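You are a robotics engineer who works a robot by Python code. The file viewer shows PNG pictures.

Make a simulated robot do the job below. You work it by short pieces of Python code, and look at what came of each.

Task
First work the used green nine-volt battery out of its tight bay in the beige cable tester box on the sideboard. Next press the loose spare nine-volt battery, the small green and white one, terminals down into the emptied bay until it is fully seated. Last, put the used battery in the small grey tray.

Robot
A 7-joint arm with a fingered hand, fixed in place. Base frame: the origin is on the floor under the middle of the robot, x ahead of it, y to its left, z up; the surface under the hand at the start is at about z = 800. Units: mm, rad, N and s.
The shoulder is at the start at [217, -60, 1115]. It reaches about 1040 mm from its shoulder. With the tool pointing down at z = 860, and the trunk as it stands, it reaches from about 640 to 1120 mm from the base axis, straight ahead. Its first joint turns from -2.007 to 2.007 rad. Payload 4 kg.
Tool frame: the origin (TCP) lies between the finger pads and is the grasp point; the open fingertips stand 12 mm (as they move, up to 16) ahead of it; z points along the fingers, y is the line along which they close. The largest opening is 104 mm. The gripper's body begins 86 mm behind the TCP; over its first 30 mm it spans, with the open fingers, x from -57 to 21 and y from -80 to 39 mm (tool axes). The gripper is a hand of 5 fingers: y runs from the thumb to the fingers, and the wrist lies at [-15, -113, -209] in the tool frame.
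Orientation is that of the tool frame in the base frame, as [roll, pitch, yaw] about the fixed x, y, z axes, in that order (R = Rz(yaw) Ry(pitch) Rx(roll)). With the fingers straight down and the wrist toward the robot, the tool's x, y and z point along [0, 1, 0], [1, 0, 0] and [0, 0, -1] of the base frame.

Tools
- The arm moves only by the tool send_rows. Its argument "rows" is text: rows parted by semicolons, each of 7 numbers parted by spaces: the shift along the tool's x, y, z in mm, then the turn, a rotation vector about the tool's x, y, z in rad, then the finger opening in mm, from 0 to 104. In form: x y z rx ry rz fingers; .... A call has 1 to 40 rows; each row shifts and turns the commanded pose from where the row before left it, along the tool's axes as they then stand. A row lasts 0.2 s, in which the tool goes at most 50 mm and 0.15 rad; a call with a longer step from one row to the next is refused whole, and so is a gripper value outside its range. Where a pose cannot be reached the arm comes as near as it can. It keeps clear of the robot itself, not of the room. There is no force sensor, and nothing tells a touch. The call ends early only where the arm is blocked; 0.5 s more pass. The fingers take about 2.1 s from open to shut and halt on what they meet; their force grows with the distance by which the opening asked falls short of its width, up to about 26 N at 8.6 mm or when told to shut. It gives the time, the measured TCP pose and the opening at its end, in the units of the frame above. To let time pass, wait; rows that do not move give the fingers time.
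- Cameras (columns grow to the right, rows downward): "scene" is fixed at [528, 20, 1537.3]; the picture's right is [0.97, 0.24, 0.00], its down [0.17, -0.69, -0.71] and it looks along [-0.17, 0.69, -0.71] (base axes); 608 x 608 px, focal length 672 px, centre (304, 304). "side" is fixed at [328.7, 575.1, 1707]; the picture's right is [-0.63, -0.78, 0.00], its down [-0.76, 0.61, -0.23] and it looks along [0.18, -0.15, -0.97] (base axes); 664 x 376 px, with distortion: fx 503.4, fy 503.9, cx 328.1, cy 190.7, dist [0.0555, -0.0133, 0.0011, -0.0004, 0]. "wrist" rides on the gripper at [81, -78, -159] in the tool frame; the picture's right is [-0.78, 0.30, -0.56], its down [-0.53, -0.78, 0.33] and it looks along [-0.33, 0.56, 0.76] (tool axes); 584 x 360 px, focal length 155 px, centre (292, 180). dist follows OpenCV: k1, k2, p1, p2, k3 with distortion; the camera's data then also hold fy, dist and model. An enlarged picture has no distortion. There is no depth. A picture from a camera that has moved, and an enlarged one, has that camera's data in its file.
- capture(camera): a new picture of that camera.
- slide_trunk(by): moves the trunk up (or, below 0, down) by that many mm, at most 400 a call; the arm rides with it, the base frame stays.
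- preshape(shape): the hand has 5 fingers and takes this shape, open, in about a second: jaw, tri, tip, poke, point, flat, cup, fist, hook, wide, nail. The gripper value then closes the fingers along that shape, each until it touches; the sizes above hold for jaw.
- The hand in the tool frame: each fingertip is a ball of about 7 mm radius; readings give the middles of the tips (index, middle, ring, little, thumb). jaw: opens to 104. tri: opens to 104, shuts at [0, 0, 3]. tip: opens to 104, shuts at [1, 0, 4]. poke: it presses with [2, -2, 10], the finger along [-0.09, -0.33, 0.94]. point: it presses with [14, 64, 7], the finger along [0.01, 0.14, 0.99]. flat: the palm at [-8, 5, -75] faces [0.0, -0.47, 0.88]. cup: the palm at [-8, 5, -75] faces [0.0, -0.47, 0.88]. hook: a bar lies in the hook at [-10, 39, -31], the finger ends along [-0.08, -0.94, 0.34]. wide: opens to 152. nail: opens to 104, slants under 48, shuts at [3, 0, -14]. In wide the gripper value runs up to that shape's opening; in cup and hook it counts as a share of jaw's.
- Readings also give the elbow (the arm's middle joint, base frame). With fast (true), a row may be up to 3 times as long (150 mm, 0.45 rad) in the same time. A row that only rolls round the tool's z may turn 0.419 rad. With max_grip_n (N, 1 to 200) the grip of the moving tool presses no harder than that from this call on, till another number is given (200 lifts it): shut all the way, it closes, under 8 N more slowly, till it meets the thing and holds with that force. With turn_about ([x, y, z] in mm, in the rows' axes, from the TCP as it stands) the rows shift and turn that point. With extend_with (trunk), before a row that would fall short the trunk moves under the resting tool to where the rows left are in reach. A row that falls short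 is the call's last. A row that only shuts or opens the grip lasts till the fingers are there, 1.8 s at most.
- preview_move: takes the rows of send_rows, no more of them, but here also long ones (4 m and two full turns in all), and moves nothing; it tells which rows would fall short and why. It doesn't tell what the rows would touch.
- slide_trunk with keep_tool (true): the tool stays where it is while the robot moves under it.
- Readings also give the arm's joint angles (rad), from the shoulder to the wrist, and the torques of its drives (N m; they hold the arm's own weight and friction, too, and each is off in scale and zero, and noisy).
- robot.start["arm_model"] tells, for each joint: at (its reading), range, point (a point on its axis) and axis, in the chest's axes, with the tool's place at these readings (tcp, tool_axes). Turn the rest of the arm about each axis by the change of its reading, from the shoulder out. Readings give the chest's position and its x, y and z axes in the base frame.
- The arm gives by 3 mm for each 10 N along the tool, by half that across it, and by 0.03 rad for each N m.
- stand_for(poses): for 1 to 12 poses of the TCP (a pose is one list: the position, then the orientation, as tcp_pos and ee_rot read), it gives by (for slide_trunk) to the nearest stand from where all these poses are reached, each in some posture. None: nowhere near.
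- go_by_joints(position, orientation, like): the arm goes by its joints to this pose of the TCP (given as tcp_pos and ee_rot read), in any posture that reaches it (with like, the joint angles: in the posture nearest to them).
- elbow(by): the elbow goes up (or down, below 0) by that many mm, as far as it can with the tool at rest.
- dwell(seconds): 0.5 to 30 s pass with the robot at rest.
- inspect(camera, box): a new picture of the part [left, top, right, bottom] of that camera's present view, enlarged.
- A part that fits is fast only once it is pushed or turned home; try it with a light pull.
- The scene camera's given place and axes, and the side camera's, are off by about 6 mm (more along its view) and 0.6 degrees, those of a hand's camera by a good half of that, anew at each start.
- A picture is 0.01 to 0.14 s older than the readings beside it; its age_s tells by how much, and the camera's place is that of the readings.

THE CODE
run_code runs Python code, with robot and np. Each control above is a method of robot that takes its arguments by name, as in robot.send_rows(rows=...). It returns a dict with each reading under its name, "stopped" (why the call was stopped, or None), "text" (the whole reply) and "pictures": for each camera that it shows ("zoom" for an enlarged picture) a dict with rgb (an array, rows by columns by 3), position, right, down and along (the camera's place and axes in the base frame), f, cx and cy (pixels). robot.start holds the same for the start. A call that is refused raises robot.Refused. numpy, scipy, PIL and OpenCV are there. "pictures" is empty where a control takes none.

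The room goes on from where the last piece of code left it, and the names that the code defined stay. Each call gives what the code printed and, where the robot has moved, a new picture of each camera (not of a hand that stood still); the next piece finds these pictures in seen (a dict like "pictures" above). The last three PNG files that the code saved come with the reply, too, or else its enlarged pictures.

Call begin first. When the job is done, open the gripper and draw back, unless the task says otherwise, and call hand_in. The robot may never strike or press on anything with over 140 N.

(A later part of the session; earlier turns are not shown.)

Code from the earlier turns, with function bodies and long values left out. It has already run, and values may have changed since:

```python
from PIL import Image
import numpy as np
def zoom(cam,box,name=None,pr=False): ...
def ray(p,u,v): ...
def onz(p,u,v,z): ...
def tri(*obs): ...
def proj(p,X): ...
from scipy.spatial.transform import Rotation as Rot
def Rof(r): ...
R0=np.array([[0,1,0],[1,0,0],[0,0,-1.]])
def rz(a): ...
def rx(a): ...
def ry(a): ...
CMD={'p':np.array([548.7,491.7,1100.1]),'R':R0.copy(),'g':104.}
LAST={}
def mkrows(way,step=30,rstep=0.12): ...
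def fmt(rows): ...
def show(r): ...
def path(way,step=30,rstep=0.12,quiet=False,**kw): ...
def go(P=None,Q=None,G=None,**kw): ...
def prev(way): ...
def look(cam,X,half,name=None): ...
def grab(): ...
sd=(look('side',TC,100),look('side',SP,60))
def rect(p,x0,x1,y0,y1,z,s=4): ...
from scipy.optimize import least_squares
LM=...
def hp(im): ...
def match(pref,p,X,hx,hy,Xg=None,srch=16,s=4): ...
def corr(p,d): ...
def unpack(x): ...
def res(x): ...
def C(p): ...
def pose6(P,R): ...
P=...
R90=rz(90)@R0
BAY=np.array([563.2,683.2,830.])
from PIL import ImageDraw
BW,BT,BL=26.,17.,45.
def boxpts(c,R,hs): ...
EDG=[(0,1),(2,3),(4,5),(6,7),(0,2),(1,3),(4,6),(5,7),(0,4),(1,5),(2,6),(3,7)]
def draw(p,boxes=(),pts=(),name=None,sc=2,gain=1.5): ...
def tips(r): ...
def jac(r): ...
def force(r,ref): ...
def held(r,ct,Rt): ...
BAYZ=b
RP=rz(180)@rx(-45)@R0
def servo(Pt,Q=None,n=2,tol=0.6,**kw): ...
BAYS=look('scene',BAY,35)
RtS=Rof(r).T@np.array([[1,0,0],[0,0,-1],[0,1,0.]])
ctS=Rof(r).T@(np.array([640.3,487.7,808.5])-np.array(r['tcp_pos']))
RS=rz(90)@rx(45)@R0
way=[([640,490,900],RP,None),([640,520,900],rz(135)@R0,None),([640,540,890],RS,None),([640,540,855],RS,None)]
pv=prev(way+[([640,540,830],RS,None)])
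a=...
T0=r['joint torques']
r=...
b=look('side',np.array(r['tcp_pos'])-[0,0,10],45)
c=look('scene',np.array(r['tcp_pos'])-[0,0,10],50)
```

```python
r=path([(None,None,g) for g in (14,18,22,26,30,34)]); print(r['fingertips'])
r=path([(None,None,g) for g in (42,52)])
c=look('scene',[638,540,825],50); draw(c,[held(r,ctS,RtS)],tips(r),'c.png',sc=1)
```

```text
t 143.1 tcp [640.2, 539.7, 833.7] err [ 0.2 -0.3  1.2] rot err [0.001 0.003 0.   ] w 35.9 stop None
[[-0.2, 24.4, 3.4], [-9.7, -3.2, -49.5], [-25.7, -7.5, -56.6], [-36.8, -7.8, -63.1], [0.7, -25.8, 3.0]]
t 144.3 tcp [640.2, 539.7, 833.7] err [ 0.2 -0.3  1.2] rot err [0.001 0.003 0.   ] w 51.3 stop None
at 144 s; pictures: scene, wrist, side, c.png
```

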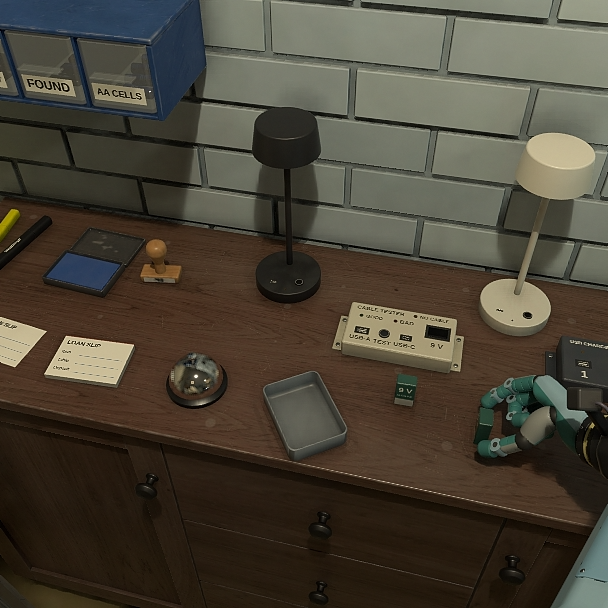

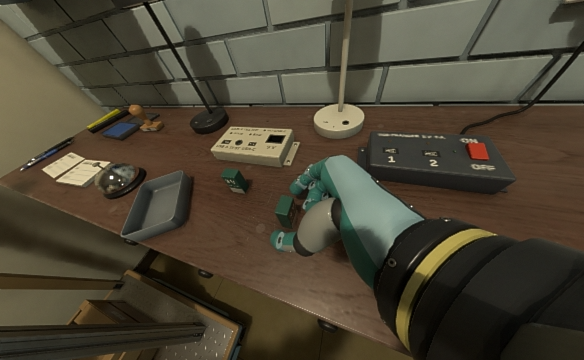

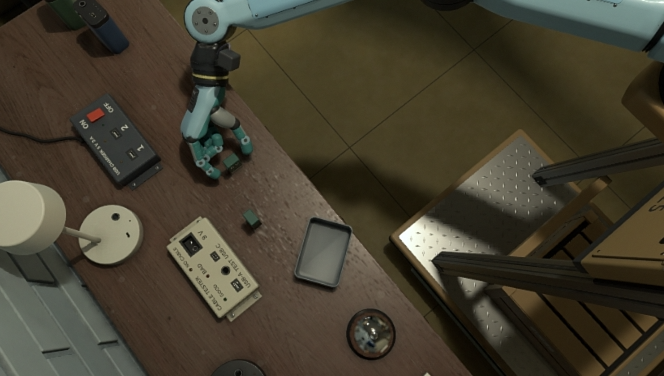

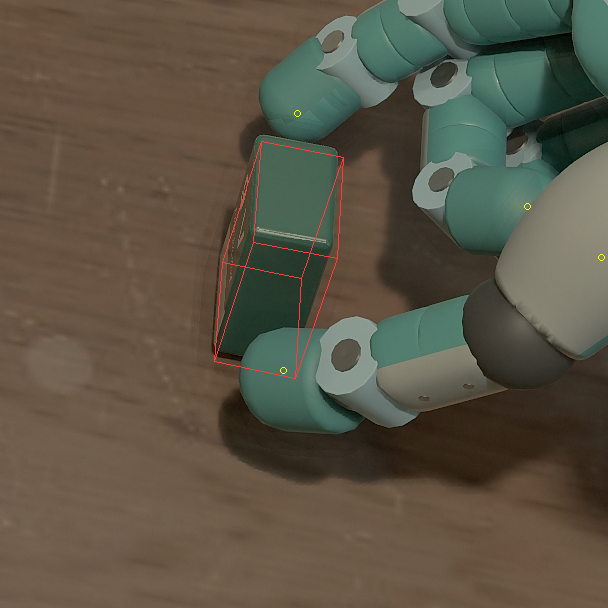

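```python
r=go(CMD['p']+[45,0,55],step=12)
r=go(CMD['p']+[0,0,30])
def stand(x,y,yaw=0,top=848): return boxpts(np.array([x,y,top-BL/2]),rz(yaw),np.array([BW,BT,BL])/2)
def topfit(p,uvs,z): 
    X=np.array([onz(C(p),u,v,z) for u,v in uvs]); return X
c=look('scene',[638,540,825],35); b=look('side',[638,540,830],30)
def rectim(p,cx,cy,z,h=25,s=12):
    im=rect(C(p),cx-h,cx+h,cy-h,cy+h,z,s); im=Image.fromarray((255*(im/255.)**(1/1.7)).astype(np.uint8)); d=ImageDraw.Draw(im)
    for k in range(-h,h+1,5):
        d.line([((k+h)*s,0),((k+h)*s,8 if k else 25)],fill=(255,255,0)); d.line([(0,(k+h)*s),(8 if k else 25,(k+h)*s)],fill=(255,255,0))
    return im
def outline(im,w,hh,dx=0,dy=0,h=25,s=12,col=(255,60,60)):
    ImageDraw.Draw(im).rectangle([(h+dx-w/2)*s,(h-dy-hh/2)*s,(h+dx+w/2)*s,(h-dy+hh/2)*s],outline=col); return im
ims=[outline(rectim(p,639,540,848),BT,BW) for p in (c,b)]
ims2=[outline(outline(rectim(p,563.2,683.2,830.2),BW,BT),35.3,25.8) for p in (BAYS,BAYZ)]
Image.fromarray(np.vstack([np.hstack(ims),np.hstack(ims2)])).save('a.png')
```

```text
t 146.0 tcp [683.5, 541.0, 889.3] err [-1.5  1.   1.8] rot err [0.001 0.003 0.   ] w 51.4 stop None
t 146.8 tcp [683.8, 540.8, 920.4] err [-1.2  0.8  2.9] rot err [0.001 0.004 0.001] w 51.4 stop None
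at 147 s; pictures: scene, wrist, side, a.png
```

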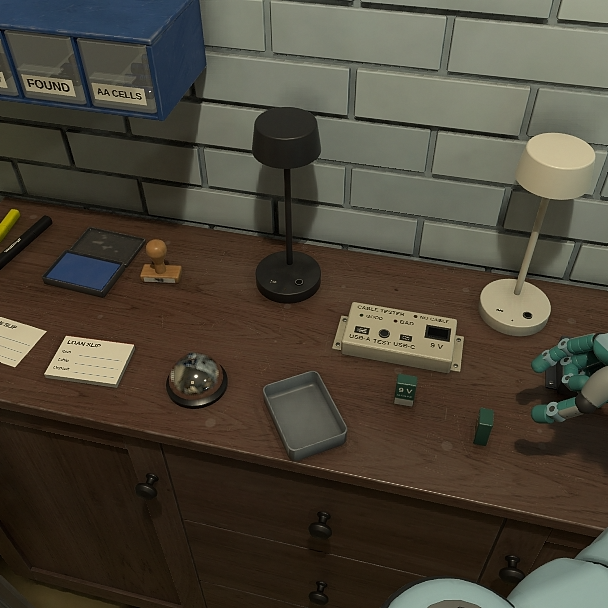

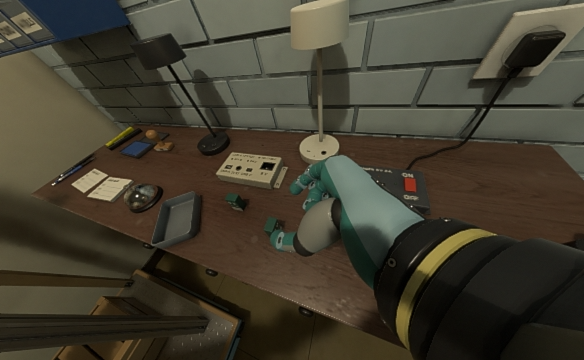

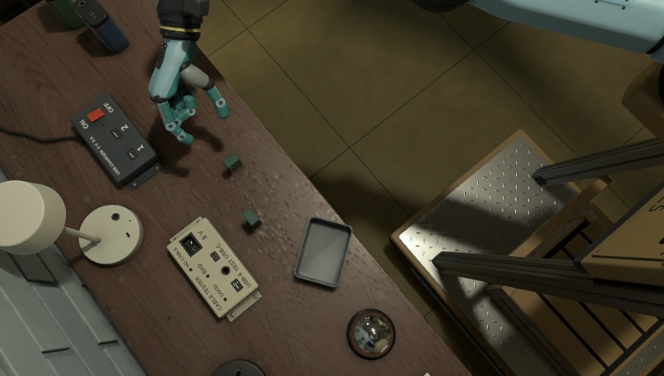

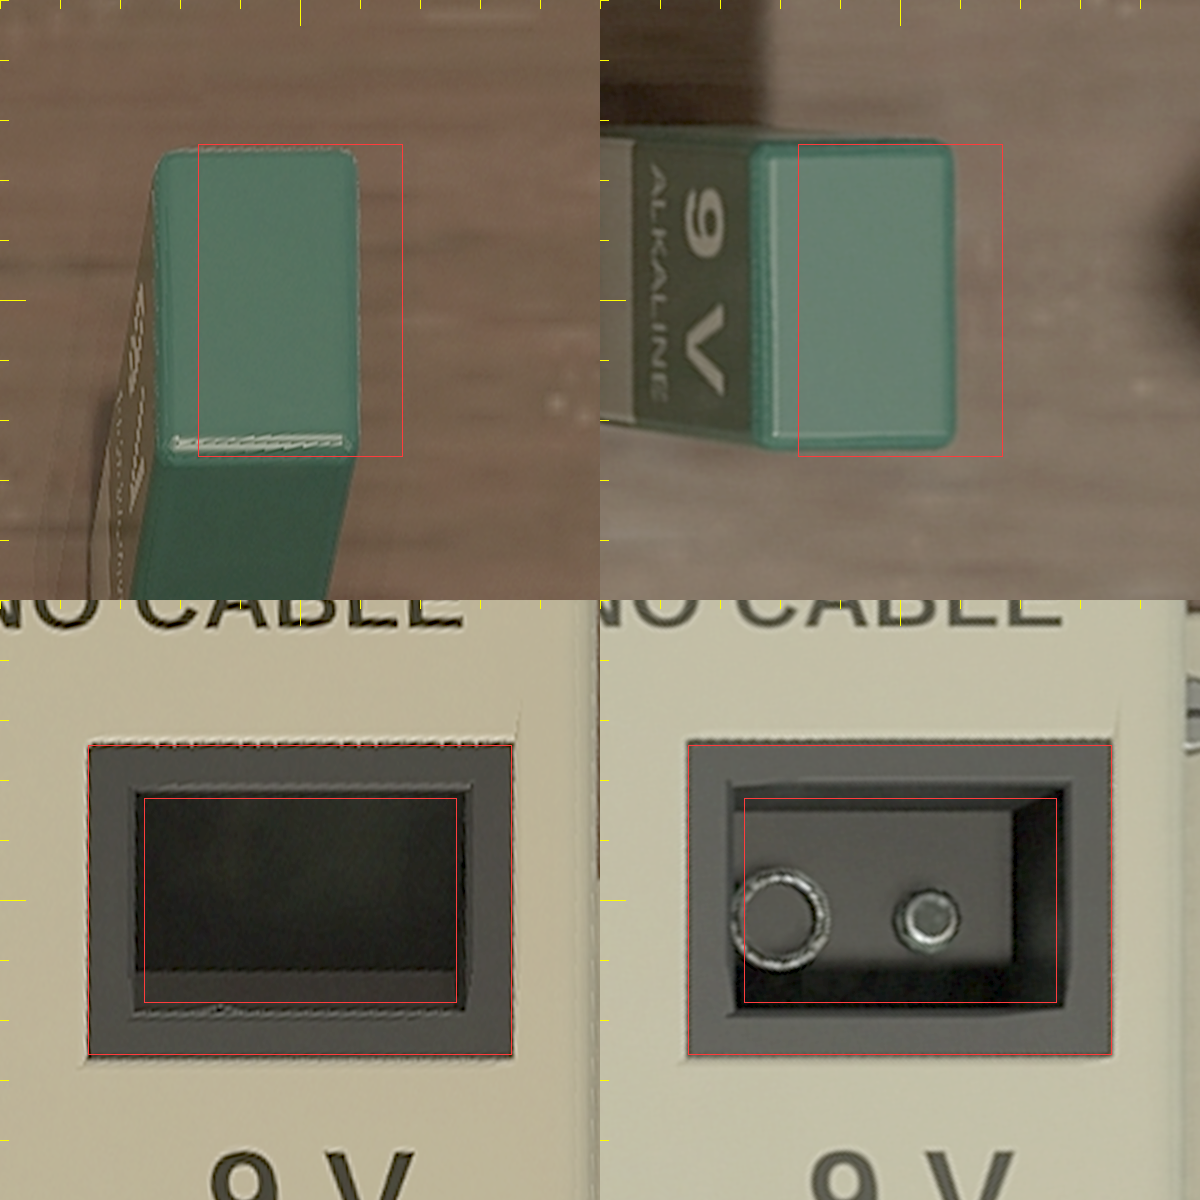

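```python
r=path([([640,540,930],rz(45)@R0,50),([635.3,540.2,900],R0,50)])
r=robot.preshape(shape='tri')
r=go([635.3,540.2,870],R0,42,step=10)
r=servo([635.5,540.5,838],step=8)
print(tips(r).round(1),r['joint angles'],r['elbow'])
SB=stand(635.3,540.2,90.4)
a=look('wrist',[635,540,835],40); draw(a,[SB],tips(r),'a.png')
```

```text
t 150.7 tcp [635.6, 540.5, 902.3] err [0.3 0.3 2.3] rot err [-0.002  0.002  0.004] w 50.9 stop None
t 152.9 tcp [634.5, 540.2, 872.2] err [-0.8  0.   2.2] rot err [-0.001  0.004 -0.001] w 46.5 stop None
servo miss [-1.  -0.5  1. ]
t 155.4 tcp [634.5, 540.0, 839.0] err [0.1 0.5 1.8] rot err [-0.001  0.004 -0.001] w 41.8 stop None
[[663.2 548.6 834.2]
 [663.1 530.8 835.2]
 [627.7 515.6 893.3]
 [627.1 504.4 901.2]
 [605.6 540.6 836.2]] [-0.955, 1.028, 0.222, 1.41, -1.236, 0.787, 1.998] [430.7, 257.6, 1302.5]
at 155 s; pictures: scene, wrist, side, a.png
```

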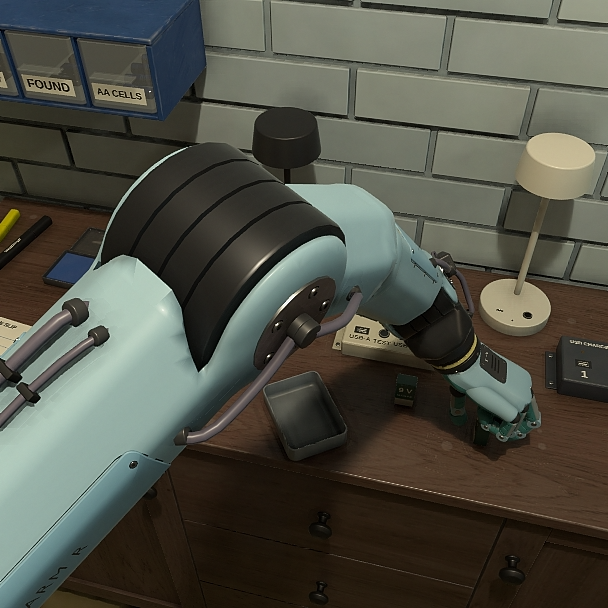

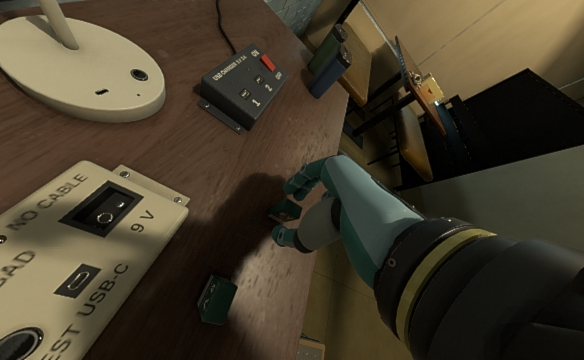

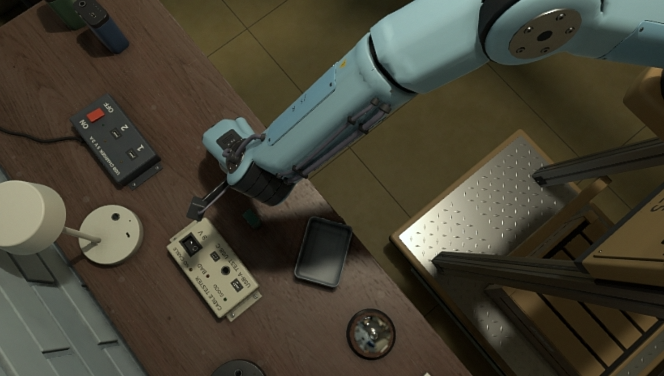

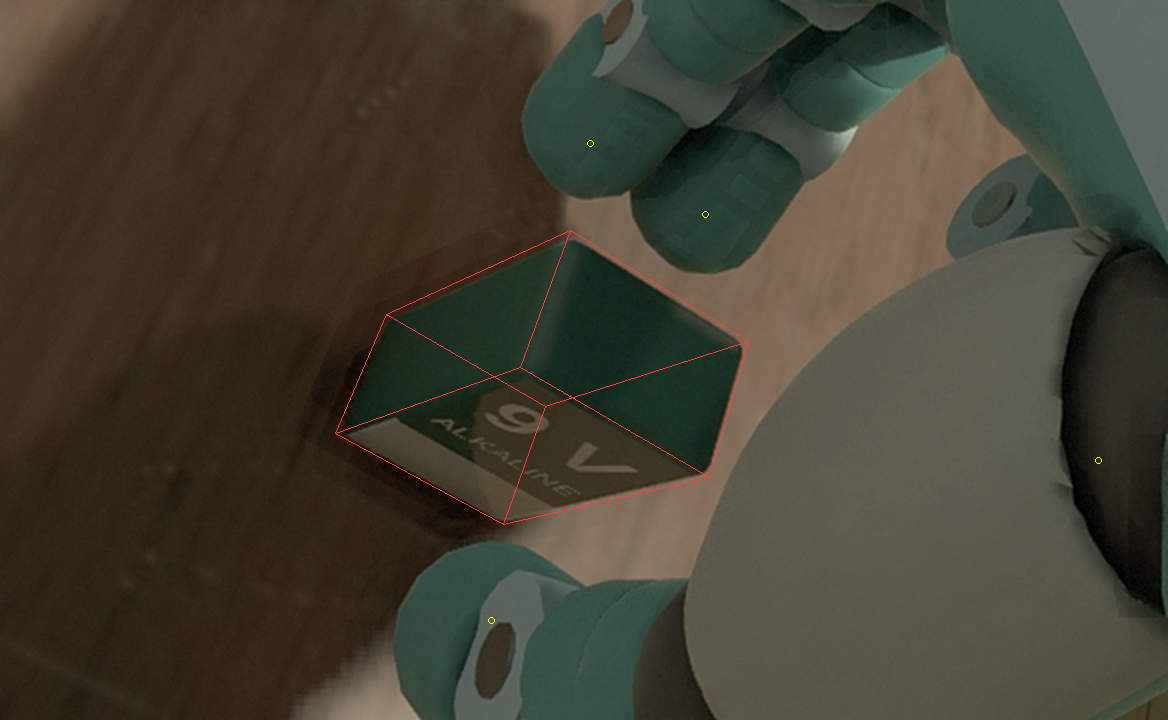

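```python
r=go(CMD['p']+[0.9,0,-1.0],G=26); print(tips(r).round(1)[[0,1,4]])
r=go(G=0,max_grip_n=16); print(r['fingertips'])
r=robot.dwell(seconds=0.5); LAST.update(r); show(r)
RtS=Rof(r).T@rz(90.4); ctS=Rof(r).T@(np.array([635.3,540.2,848-BL/2])-np.array(r['tcp_pos'])); print(ctS)
a=look('wrist',[635,540,835],40); draw(a,[SB],tips(r),'a.png')
r=go(CMD['p']+[0,0,25],step=6); print(r['fingertips'])
a=look('wrist',np.array(r['tcp_pos'])-[0,0,5],40); draw(a,[held(r,ctS,RtS)],tips(r),'b.png')
```

```text
t 156.1 tcp [635.3, 540.6, 838.0] err [0.  1.1 1.8] rot err [-0.001  0.004 -0.001] w 33.0 stop None
[[656.8 550.4 834.2]
 [657.5 532.4 834.8]
 [612.1 540.6 835.5]]
t 158.1 tcp [635.4, 540.8, 837.9] err [0.1 1.3 1.7] rot err [-0.001  0.004 -0.001] w 12.6 stop None
[[7.8, 12.9, 4.0], [-7.5, 12.7, 3.6], [-24.3, -6.5, -61.9], [-36.0, -6.3, -68.2], [-0.6, -14.2, 1.3]]
t 158.6 tcp [635.4, 540.8, 838.0] err [0.1 1.3 1.8] rot err [-0.001  0.004 -0.001] w 12.6 stop None
[-0.588 -0.055 12.501]
t 160.0 tcp [635.4, 540.1, 862.0] err [0.1 0.6 0.8] rot err [-0.001  0.004 -0.001] w 12.2 stop None
[[8.5, 11.8, 3.9], [-7.8, 11.9, 3.5], [-25.4, -3.8, -65.6], [-37.5, -4.7, -70.7], [0.6, -15.5, 2.9]]
at 160 s; pictures: scene, wrist, side, a.png, b.png
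```

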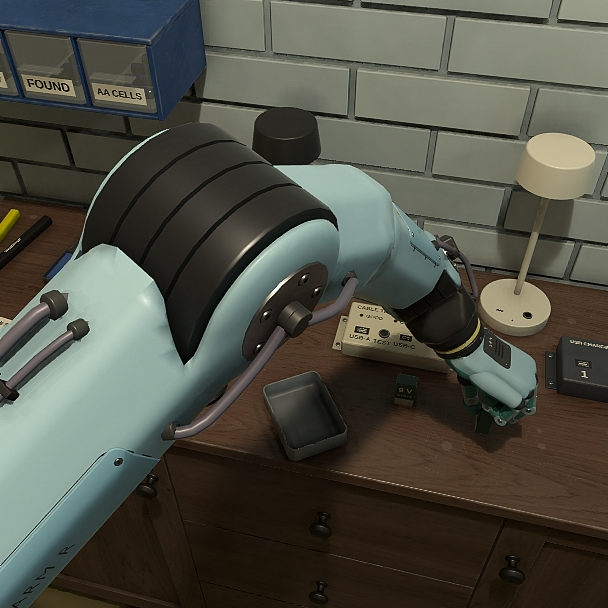

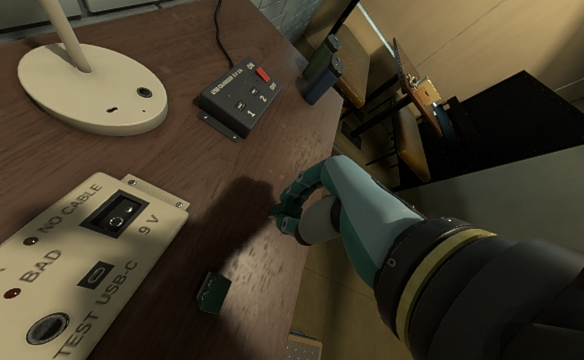

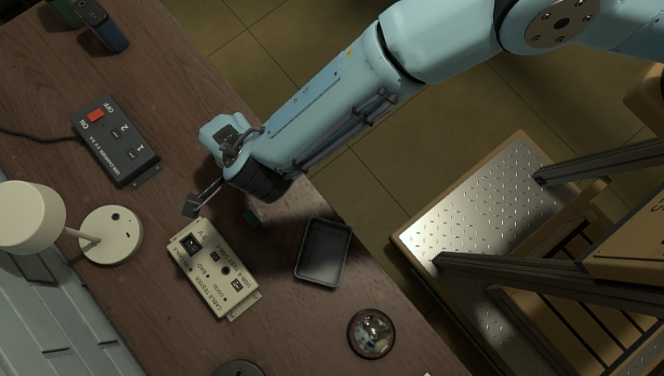

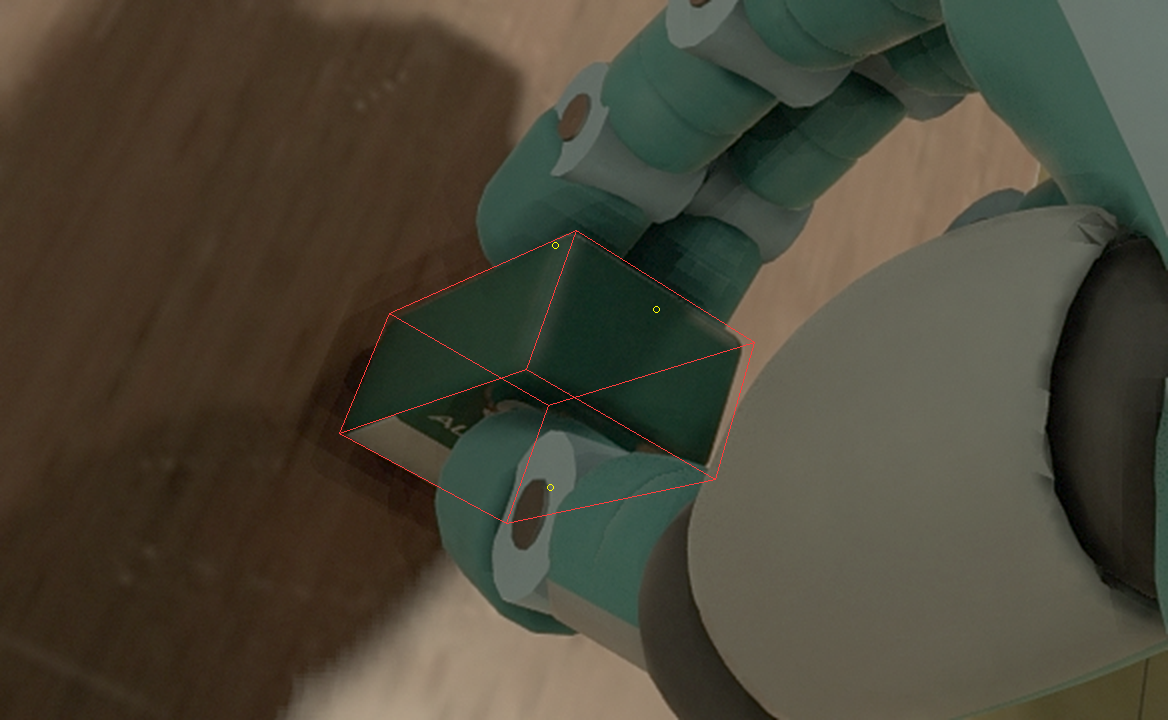

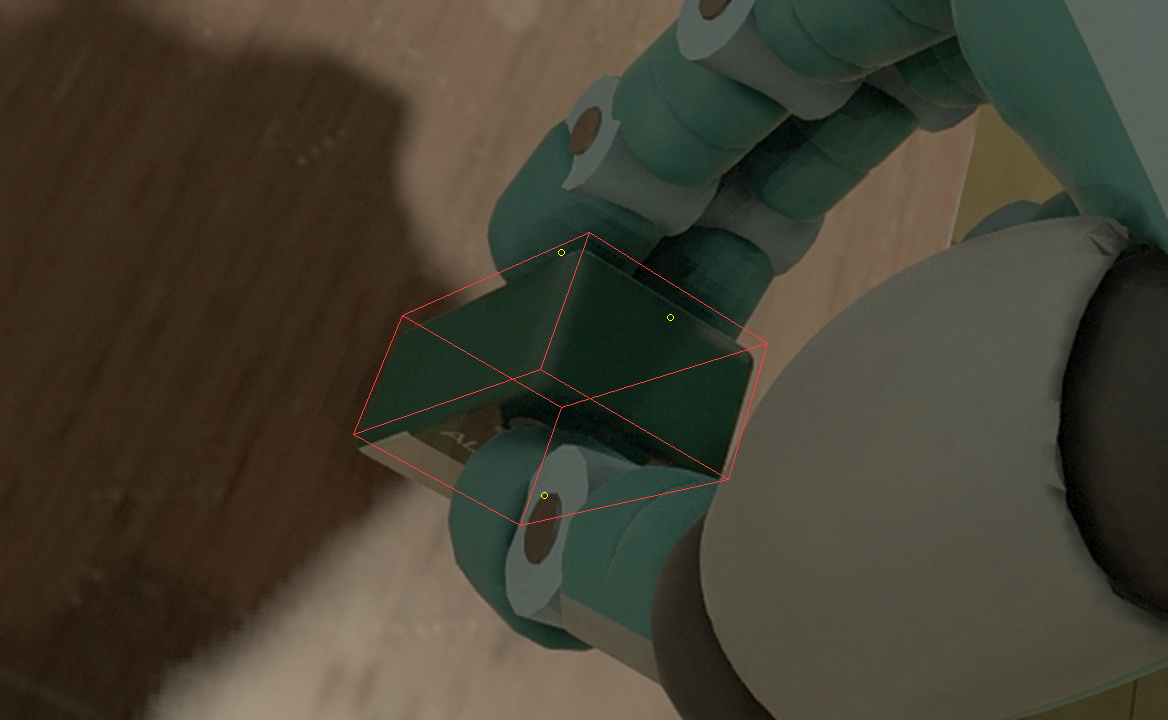

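```python
r=path([([635,540,920],R0,None),([600,610,920],rz(90)@R0,None),([563,684.5,910],R90,None),([563,684.5,876],R90,None)],step=14,rstep=0.1)
print(r['fingertips'],r['joint angles'],r['elbow'])
def views(r,X,half=35):
    return [look(cn,X,half) for cn in ('wrist','side','scene')]
W=views(r,[563,683,855])
RIM=boxpts(np.array([563.2,683.2,830.2]),np.eye(3),np.array([35.3,25.8,0])/2)
for p,n in zip(W,'abc'): draw(p,[held(r,ctS,RtS),RIM],tips(r),n+'.png',gain=1.8)
```

```text
t 166.6 tcp [562.0, 685.4, 876.9] err [-1.   0.9  0.9] rot err [ 0.001 -0.    -0.001] w 12.2 stop None
[[8.5, 11.8, 3.9], [-7.8, 11.9, 3.5], [-25.4, -3.8, -65.6], [-37.5, -4.7, -70.7], [0.6, -15.5, 2.9]] [-0.616, 1.333, 1.042, 1.093, -1.087, 0.586, -0.01] [536.9, 206.6, 1195.9]
at 167 s; pictures: scene, wrist, side, a.png, b.png, c.png
```

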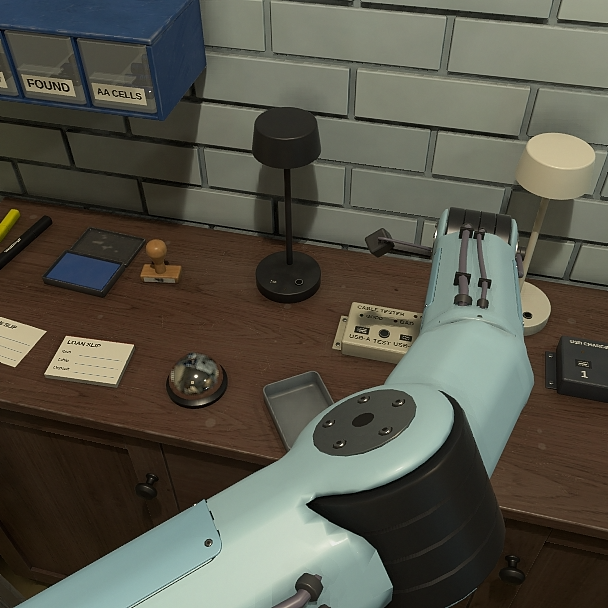

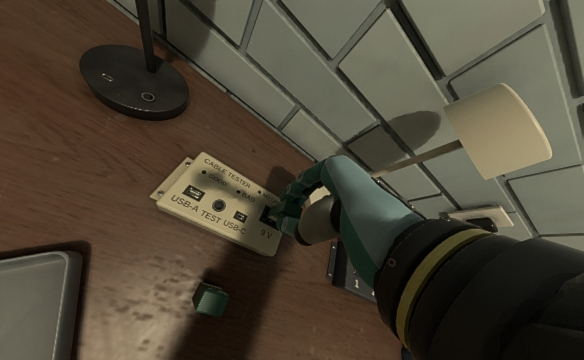

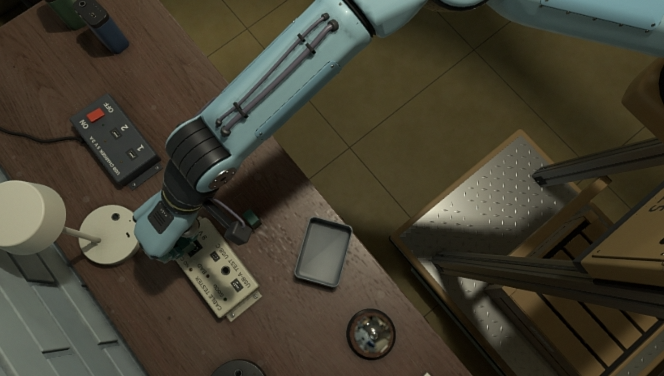

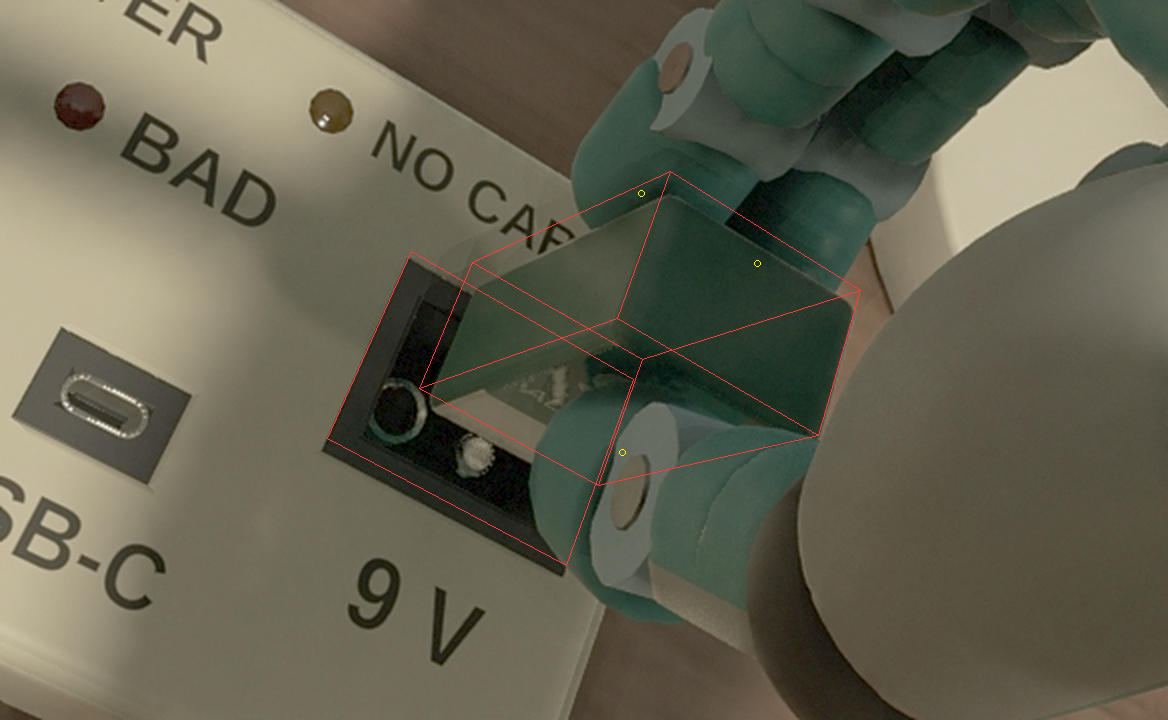

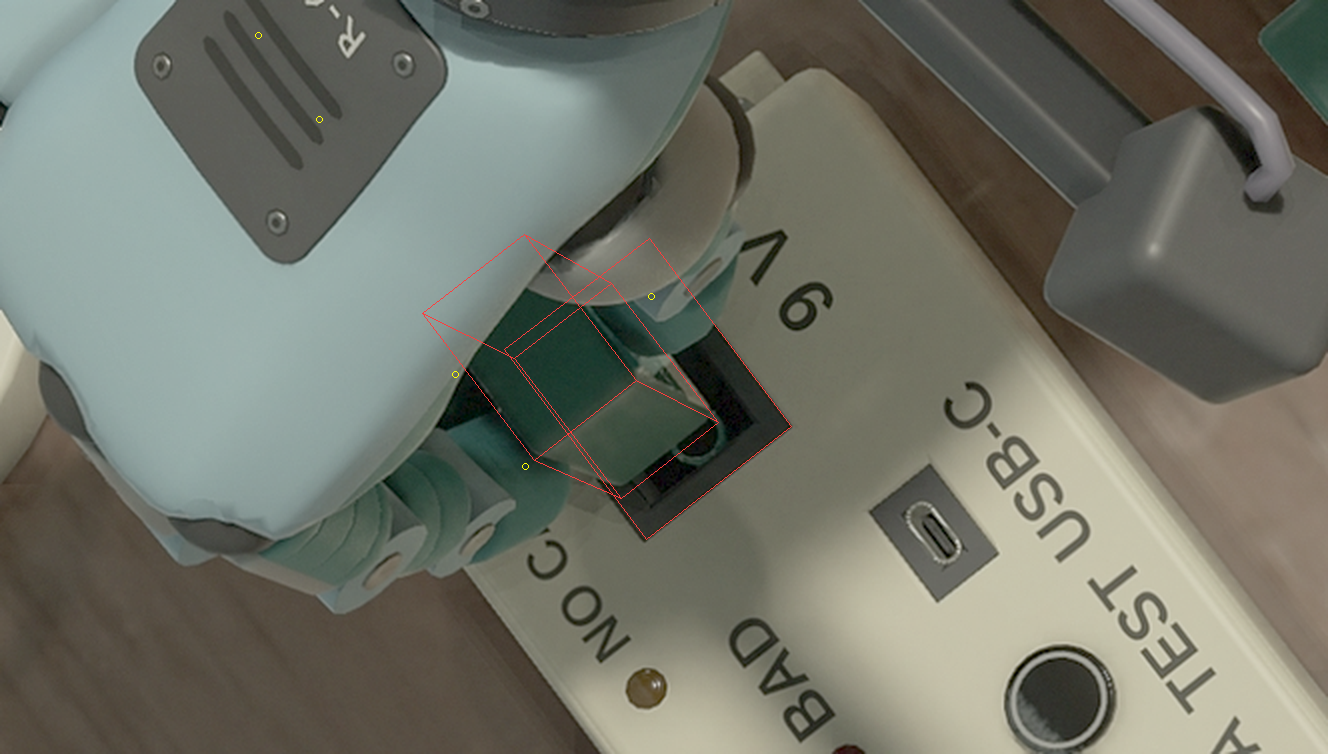

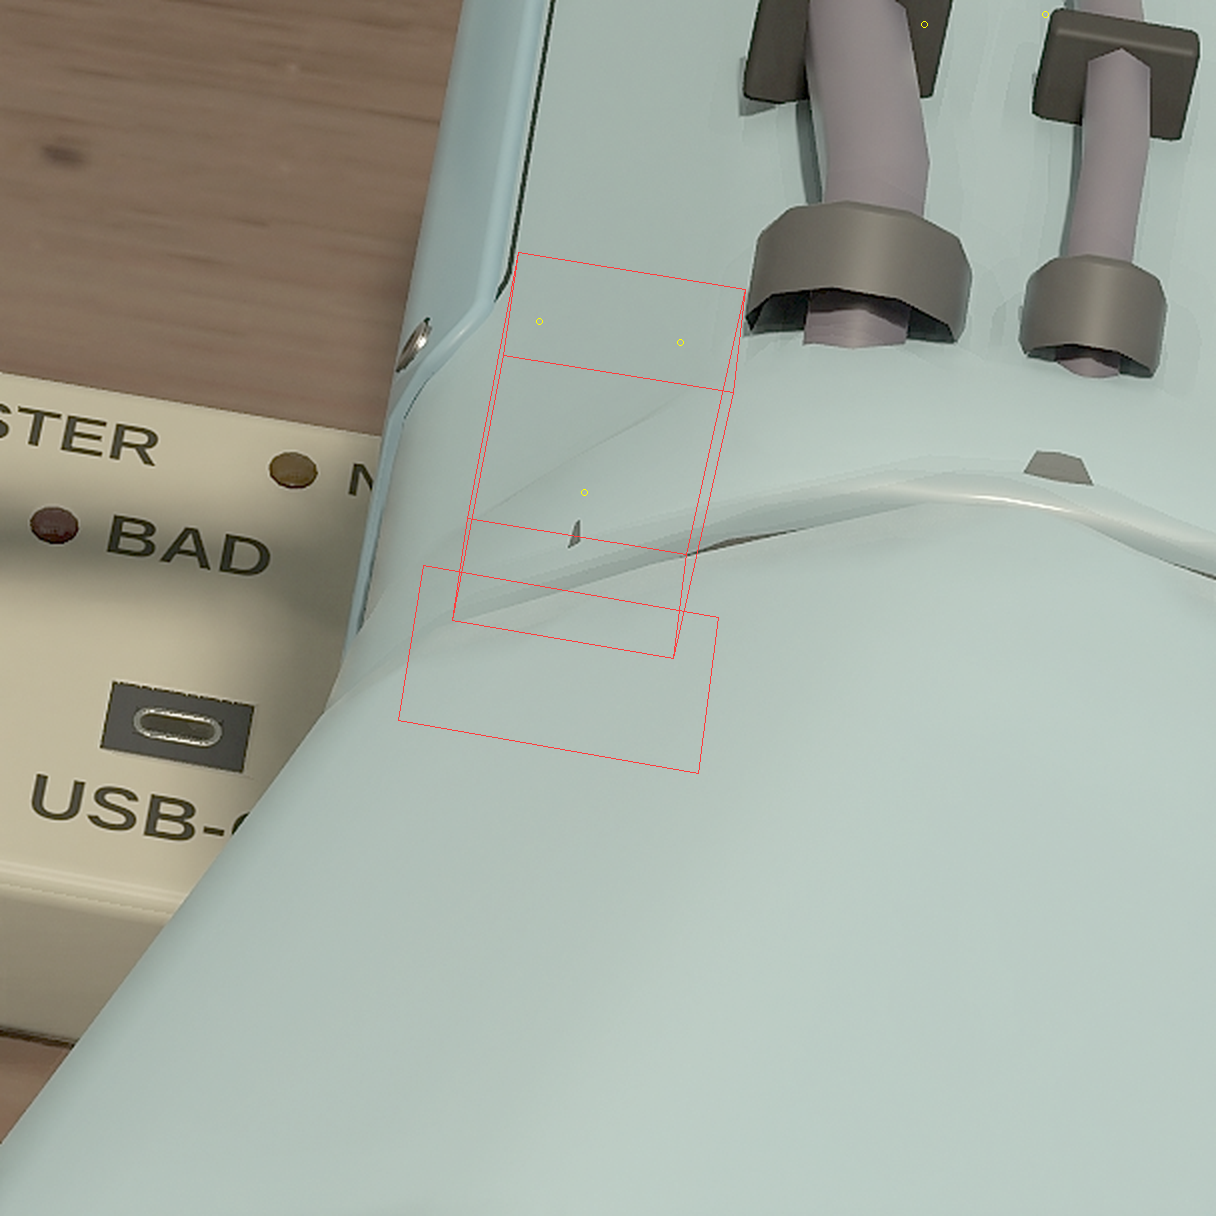

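```python
from scipy.ndimage import map_coordinates, gaussian_filter
def refine(p):
    """fix this wrist picture's pose on the tester's lettering"""
    q=C(p); o=[]
    for li,(k,(x,y,z,hx,hy)) in enumerate(LM.items()):
        if k[0]=='s': continue
        uv0=proj(q,P[li]); H,Wd=q['rgb'].shape[:2]
        if not(10<uv0[0]<Wd-10 and 10<uv0[1]<H-10): continue
        uv,c=match(C(sd[0]),q,P[li],hx,hy,srch=4)
        if c>0.8 and uv is not None: o.append((li,uv))
    def f(d):
        qq=corr(q,d); return np.r_[np.concatenate([(proj(qq,P[li])-uv)*((P[li]-qq['position'])@qq['along'])/qq['f']/0.08 for li,uv in o]),d/np.array([.4]*3+[.002]*3)]
    s=least_squares(f,np.zeros(6),x_scale=[1]*3+[.005]*3)
    return corr(q,s.x),len(o)
RR=1.5; HS=np.array([BW,BT,BL])/2
def edgeline(c,R,e):
    h=HS-RR; a=np.array([(-1 if v==0 else v) for v in e])*h; b=np.array([(1 if v==0 else v) for v in e])*h
    return c+R@a,c+R@b
def silpts(q,c,R,e,ts):
    A,B=edgeline(c,R,e); X=A+np.outer(ts,B-A); n=np.cross(B-A,A-q['position']); n/=np.linalg.norm(n)
    if n@(R@np.array(e,float))<0: n=-n
    return X+RR*n,n
def findedges(q,c,R,E,w):
    out=[]; im=gaussian_filter(np.log(q['rgb'].astype(float)+10),(0.7,0.7,0))
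    for e,t0,t1 in E:
        for (ta,tb) in ((t0,(t0+t1)/2),((t0+t1)/2,t1)):
            X,n=silpts(q,c,R,e,np.linspace(ta,tb,15)); ss=np.arange(-w,w+.01,0.05)
            uv=proj(q,X[:,None,:]+ss[None,:,None]*n)
            prof=np.stack([map_coordinates(im[...,k],[uv[...,1]-.5,uv[...,0]-.5],order=1).mean(0) for k in range(3)],-1)
            g=np.linalg.norm(np.gradient(gaussian_filter(prof,(2,0)),axis=0),axis=1); i=np.argmax(g[3:-3])+3
            out.append((e,uv[7,i],g[i]))
    return out
def fitbox(qs,Es,c,R,w=1.2,picks=None,prior=(3,0.05)):
    c0,Rp=c.copy(),R.copy()
    for it in range(2):
        O=[findedges(q,c,R,E,w if it==0 else 0.6) for q,E in zip(qs,Es)] if picks is None or it else picks
        def f(d):
            cc=c0+d[:3]; Rr=Rot.from_rotvec(d[3:]).as_matrix()@Rp; r=[]
            for q,o in zip(qs,O):
                for e,uv,*_ in o:
                    X,n=silpts(q,cc,Rr,e,np.array([.5])); oo,dd=ray(q,*uv); A,B=edgeline(cc,Rr,e)
                    m=np.cross(B-A,dd); m/=np.linalg.norm(m); m*=np.sign(m@n)
                    r.append(((oo-A)@m-RR)/0.2)
            return np.r_[r,d/np.array([prior[0]]*3+[prior[1]]*3)]
        s=least_squares(f,np.zeros(6),loss='soft_l1',x_scale=[1]*3+[.03]*3)
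        c=c0+s.x[:3]; R=Rot.from_rotvec(s.x[3:]).as_matrix()@Rp
    print('resid',(s.fun[:-6]*.2).round(2))
    return c,R,O
def drawq(q,c,R,O,name,sc=2,gain=1.8):
    im=Image.fromarray((255*(q['rgb']/255.)**(1/gain)).astype(np.uint8)); im=im.resize((im.width*sc,im.height*sc),Image.LANCZOS); d=ImageDraw.Draw(im)
    for B in (boxpts(c,R,HS),RIM):
        uv=proj(q,B)*sc
        for a,b in EDG: d.line([tuple(uv[a]),tuple(uv[b])],fill=(255,60,60))
    for e,uv,*_ in O:
        u,v=np.array(uv)*sc; d.ellipse([u-3,v-3,u+3,v+3],outline=(255,255,0))
    im.save(name)
EW=[((-1,0,-1),.1,.9),((-1,1,0),.05,.5),((0,1,1),.1,.9),((1,0,1),.1,.9),((0,-1,-1),.05,.45)]
ES=[((-1,0,-1),.1,.9),((-1,1,0),.05,.9),((0,1,1),.1,.5),((0,-1,-1),.05,.35)]
qw,n=refine(W[0]); qs_=C(W[1]); print('landmarks',n)
c0=np.array(r['tcp_pos'])+Rof(r)@ctS; Rb0=Rof(r)@RtS
h=lambda L:[(e,np.array(uv)/2) for e,uv in L]
pw=h([((-1,0,-1),(470,295)),((-1,0,-1),(433,398)),((-1,1,0),(480,287)),((-1,1,0),(660,199)),((0,1,1),(685,199)),((0,1,1),(845,298)),((1,0,1),(853,315)),((1,0,1),(822,428)),((0,-1,-1),(440,415)),((0,-1,-1),(528,461))])
ps=h([((-1,0,-1),(628,486)),((-1,0,-1),(710,422)),((-1,1,0),(545,462)),((-1,1,0),(612,485)),((0,1,1),(470,372)),((0,1,1),(530,450)),((0,-1,-1),(680,368)),((0,-1,-1),(711,408))])
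cB,RB,O=fitbox([qw,qs_],[EW,ES],c0,Rb0,picks=[pw,ps])
def report(cB,RB):
    bot=cB-RB[:,2]*BL/2
    print('bottom centre',bot.round(2),'off bay',(bot[:2]-BAY[:2]).round(2),'top z',round((cB+RB[:,2]*BL/2)[2],2),'tilt deg',np.degrees(Rot.from_matrix(RB).as_rotvec()).round(2)); return bot
report(cB,RB); print(c0,cB)
drawq(qw,cB,RB,O[0],'a.png'); drawq(qs_,cB,RB,O[1],'b.png')
```

```text
landmarks 3
resid [-1.9  -0.86 -2.75 -1.49 -0.35 -0.27  0.18  0.17  0.41  0.11 -1.89 -0.56 -2.31  0.18 -1.25  0.05  0.76 -0.01]
bottom centre [535.04 676.16 850.87] off bay [-28.16  -7.04] top z 876.21 tilt deg [ -16.99  -81.57 -157.59]
[562.588 685.352 864.399] [538.517 694.422 863.539]
at 167 s; pictures: a.png, b.png
```

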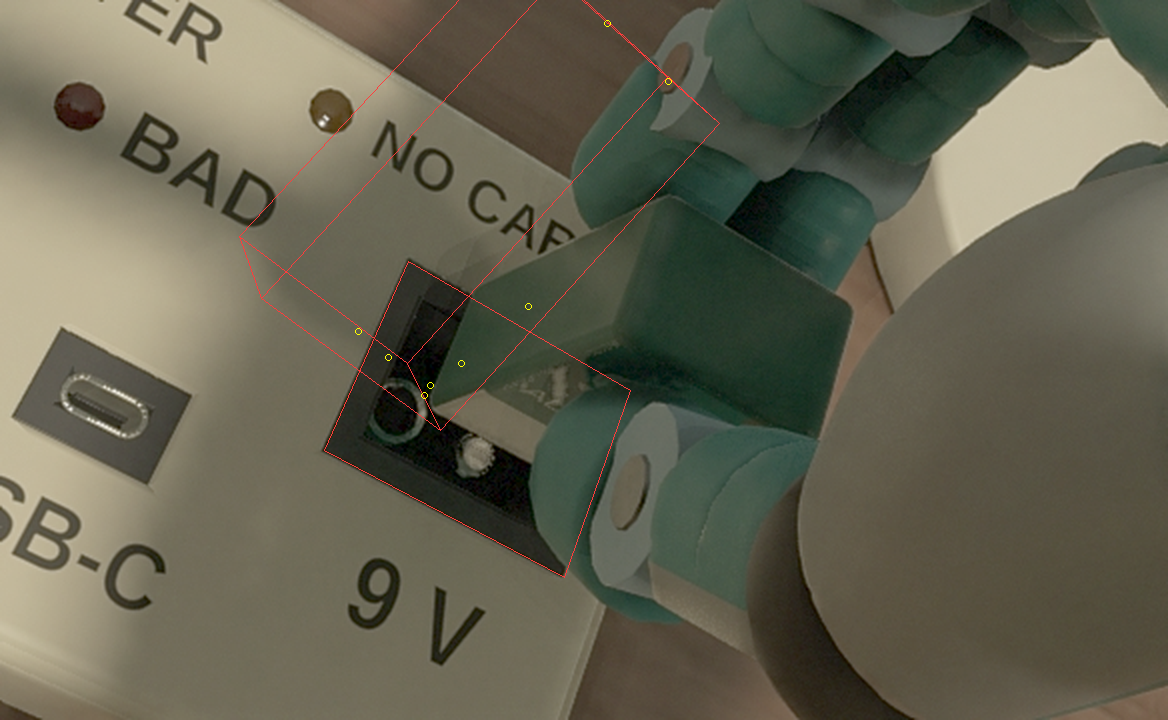

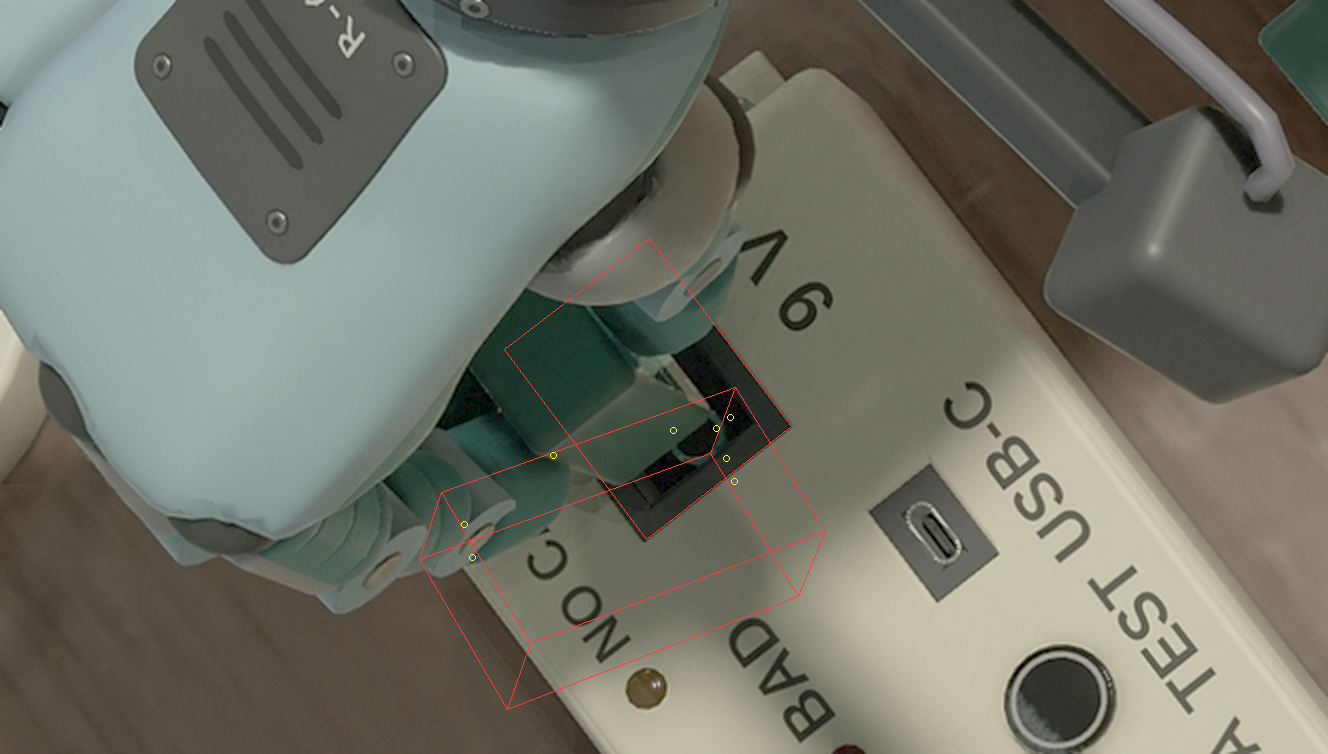

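```python
RtS=RtS@rz(180); Rb0=Rof(r)@RtS
cB,RB,O=fitbox([qw,qs_],[EW,ES],c0,Rb0,picks=[pw,ps])
report(cB,RB); print(c0,cB)
drawq(qw,cB,RB,O[0],'a.png'); drawq(qs_,cB,RB,O[1],'b.png')
```

```text
resid [ 0.02  0.05 -0.16  0.2   0.12 -0.19  0.03 -0.04  0.   -0.1  -0.07 -0.03  0.11 -0.09 -0.02  0.05  0.08  0.03]
bottom centre [563.44 684.65 842.17] off bay [0.24 1.45] top z 887.16 tilt deg [-0.48 -0.76 -0.29]
[562.588 685.352 864.399] [563.139 684.842 864.664]
at 167 s; pictures: a.png, b.png
```

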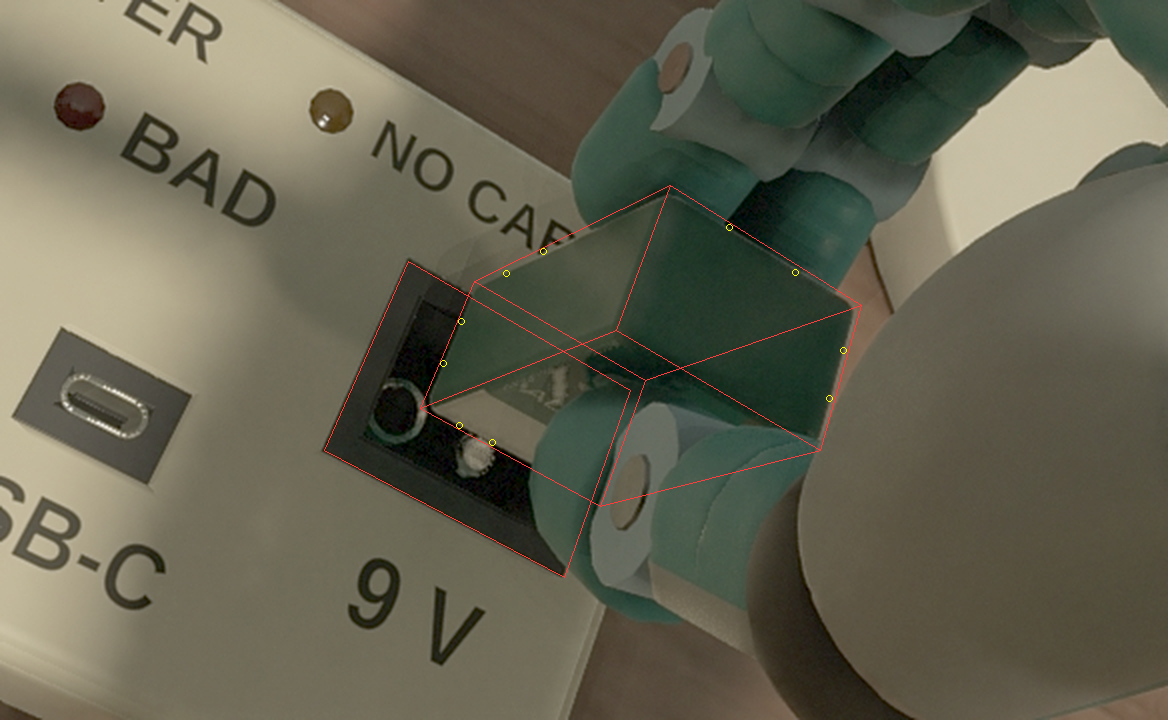

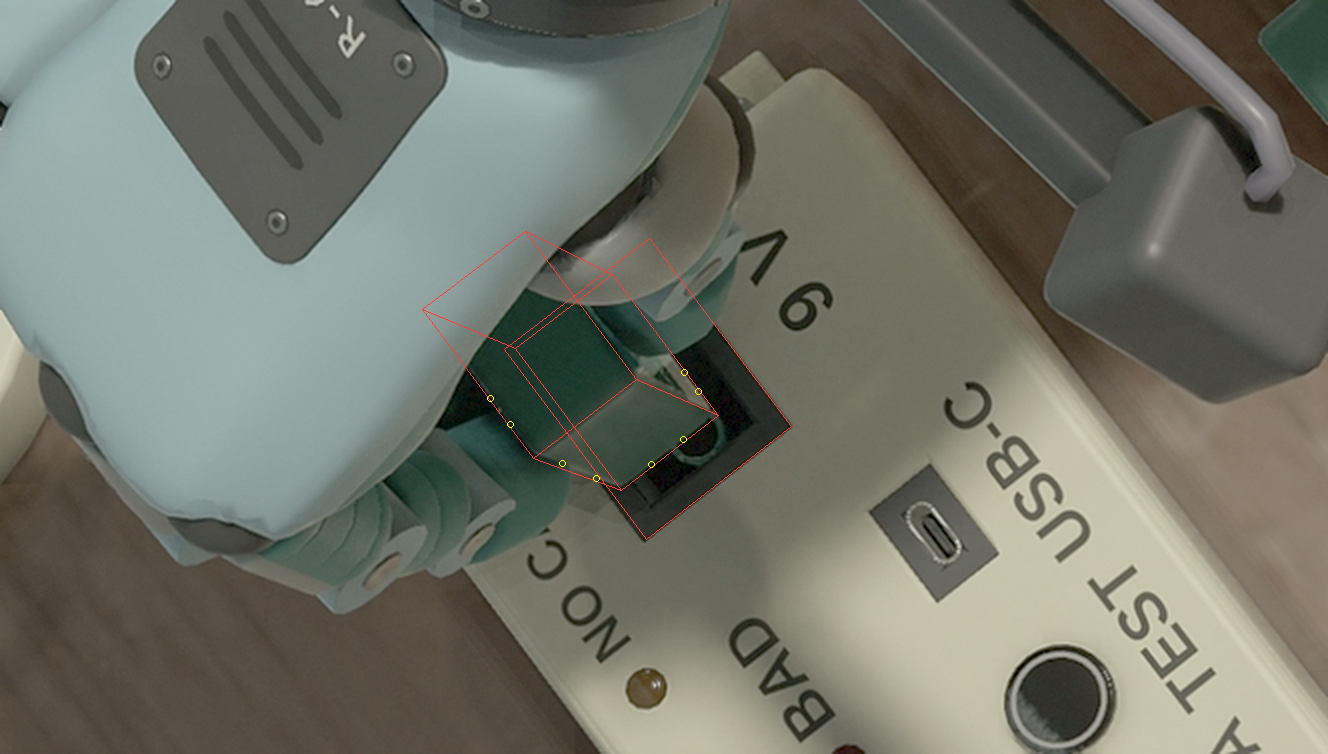

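```python
def camM(q): return np.stack([q['right'],q['down'],q['along']],1)
REL={'c':camM(qw).T@(cB-qw['position']),'R':camM(qw).T@RB}
def track(EWs=EW,ESs=ES,save=True):
    a=look('wrist',[555,680,845],42); b=look('side',[563,683,850],35)
    qw,n=refine(a); qs=C(b)
    c=qw['position']+camM(qw)@REL['c']; R=camM(qw)@REL['R']
    U,_,Vt=np.linalg.svd(R); R=U@Vt
    c2,R2,O=fitbox([qw,qs],[EWs,ESs],c,R,w=0.9,prior=(0.7,0.015))
    print('landmarks',n,'moved in hand',(c2-c).round(2)); bot=report(c2,R2)
    REL.update(c=camM(qw).T@(c2-qw['position']),R=camM(qw).T@R2)
    if save: drawq(qw,c2,R2,O[0],'a.png'); drawq(qs,c2,R2,O[1],'b.png')
    return bot
r=go(CMD['p']+[-0.2,-1.4,-6],step=3); T0=r['joint torques']
for i in range(4):
    bot=track(); e=bot[:2]-BAY[:2]
    if np.abs(e).max()<0.45: break
    r=go(CMD['p']+[-0.7*e[0],-0.7*e[1],-0.3])
```

```text
t 167.7 tcp [561.7, 683.1, 871.7] err [-1.1  0.   1.7] rot err [ 0.001 -0.    -0.001] w 12.2 stop None
resid [ 0.07  0.06 -0.14 -0.08  0.25 -0.11  0.01 -0.09 -0.05 -0.1  -0.06 -0.01  0.13 -0.06 -0.06  0.04  0.07  0.03]
landmarks 4 moved in hand [ 0.07 -0.1  -0.02]
bottom centre [563.09 683.07 836.08] off bay [-0.11 -0.13] top z 881.07 tilt deg [-0.52 -0.73 -0.43]
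at 168 s; pictures: scene, wrist, side, a.png, b.png
```

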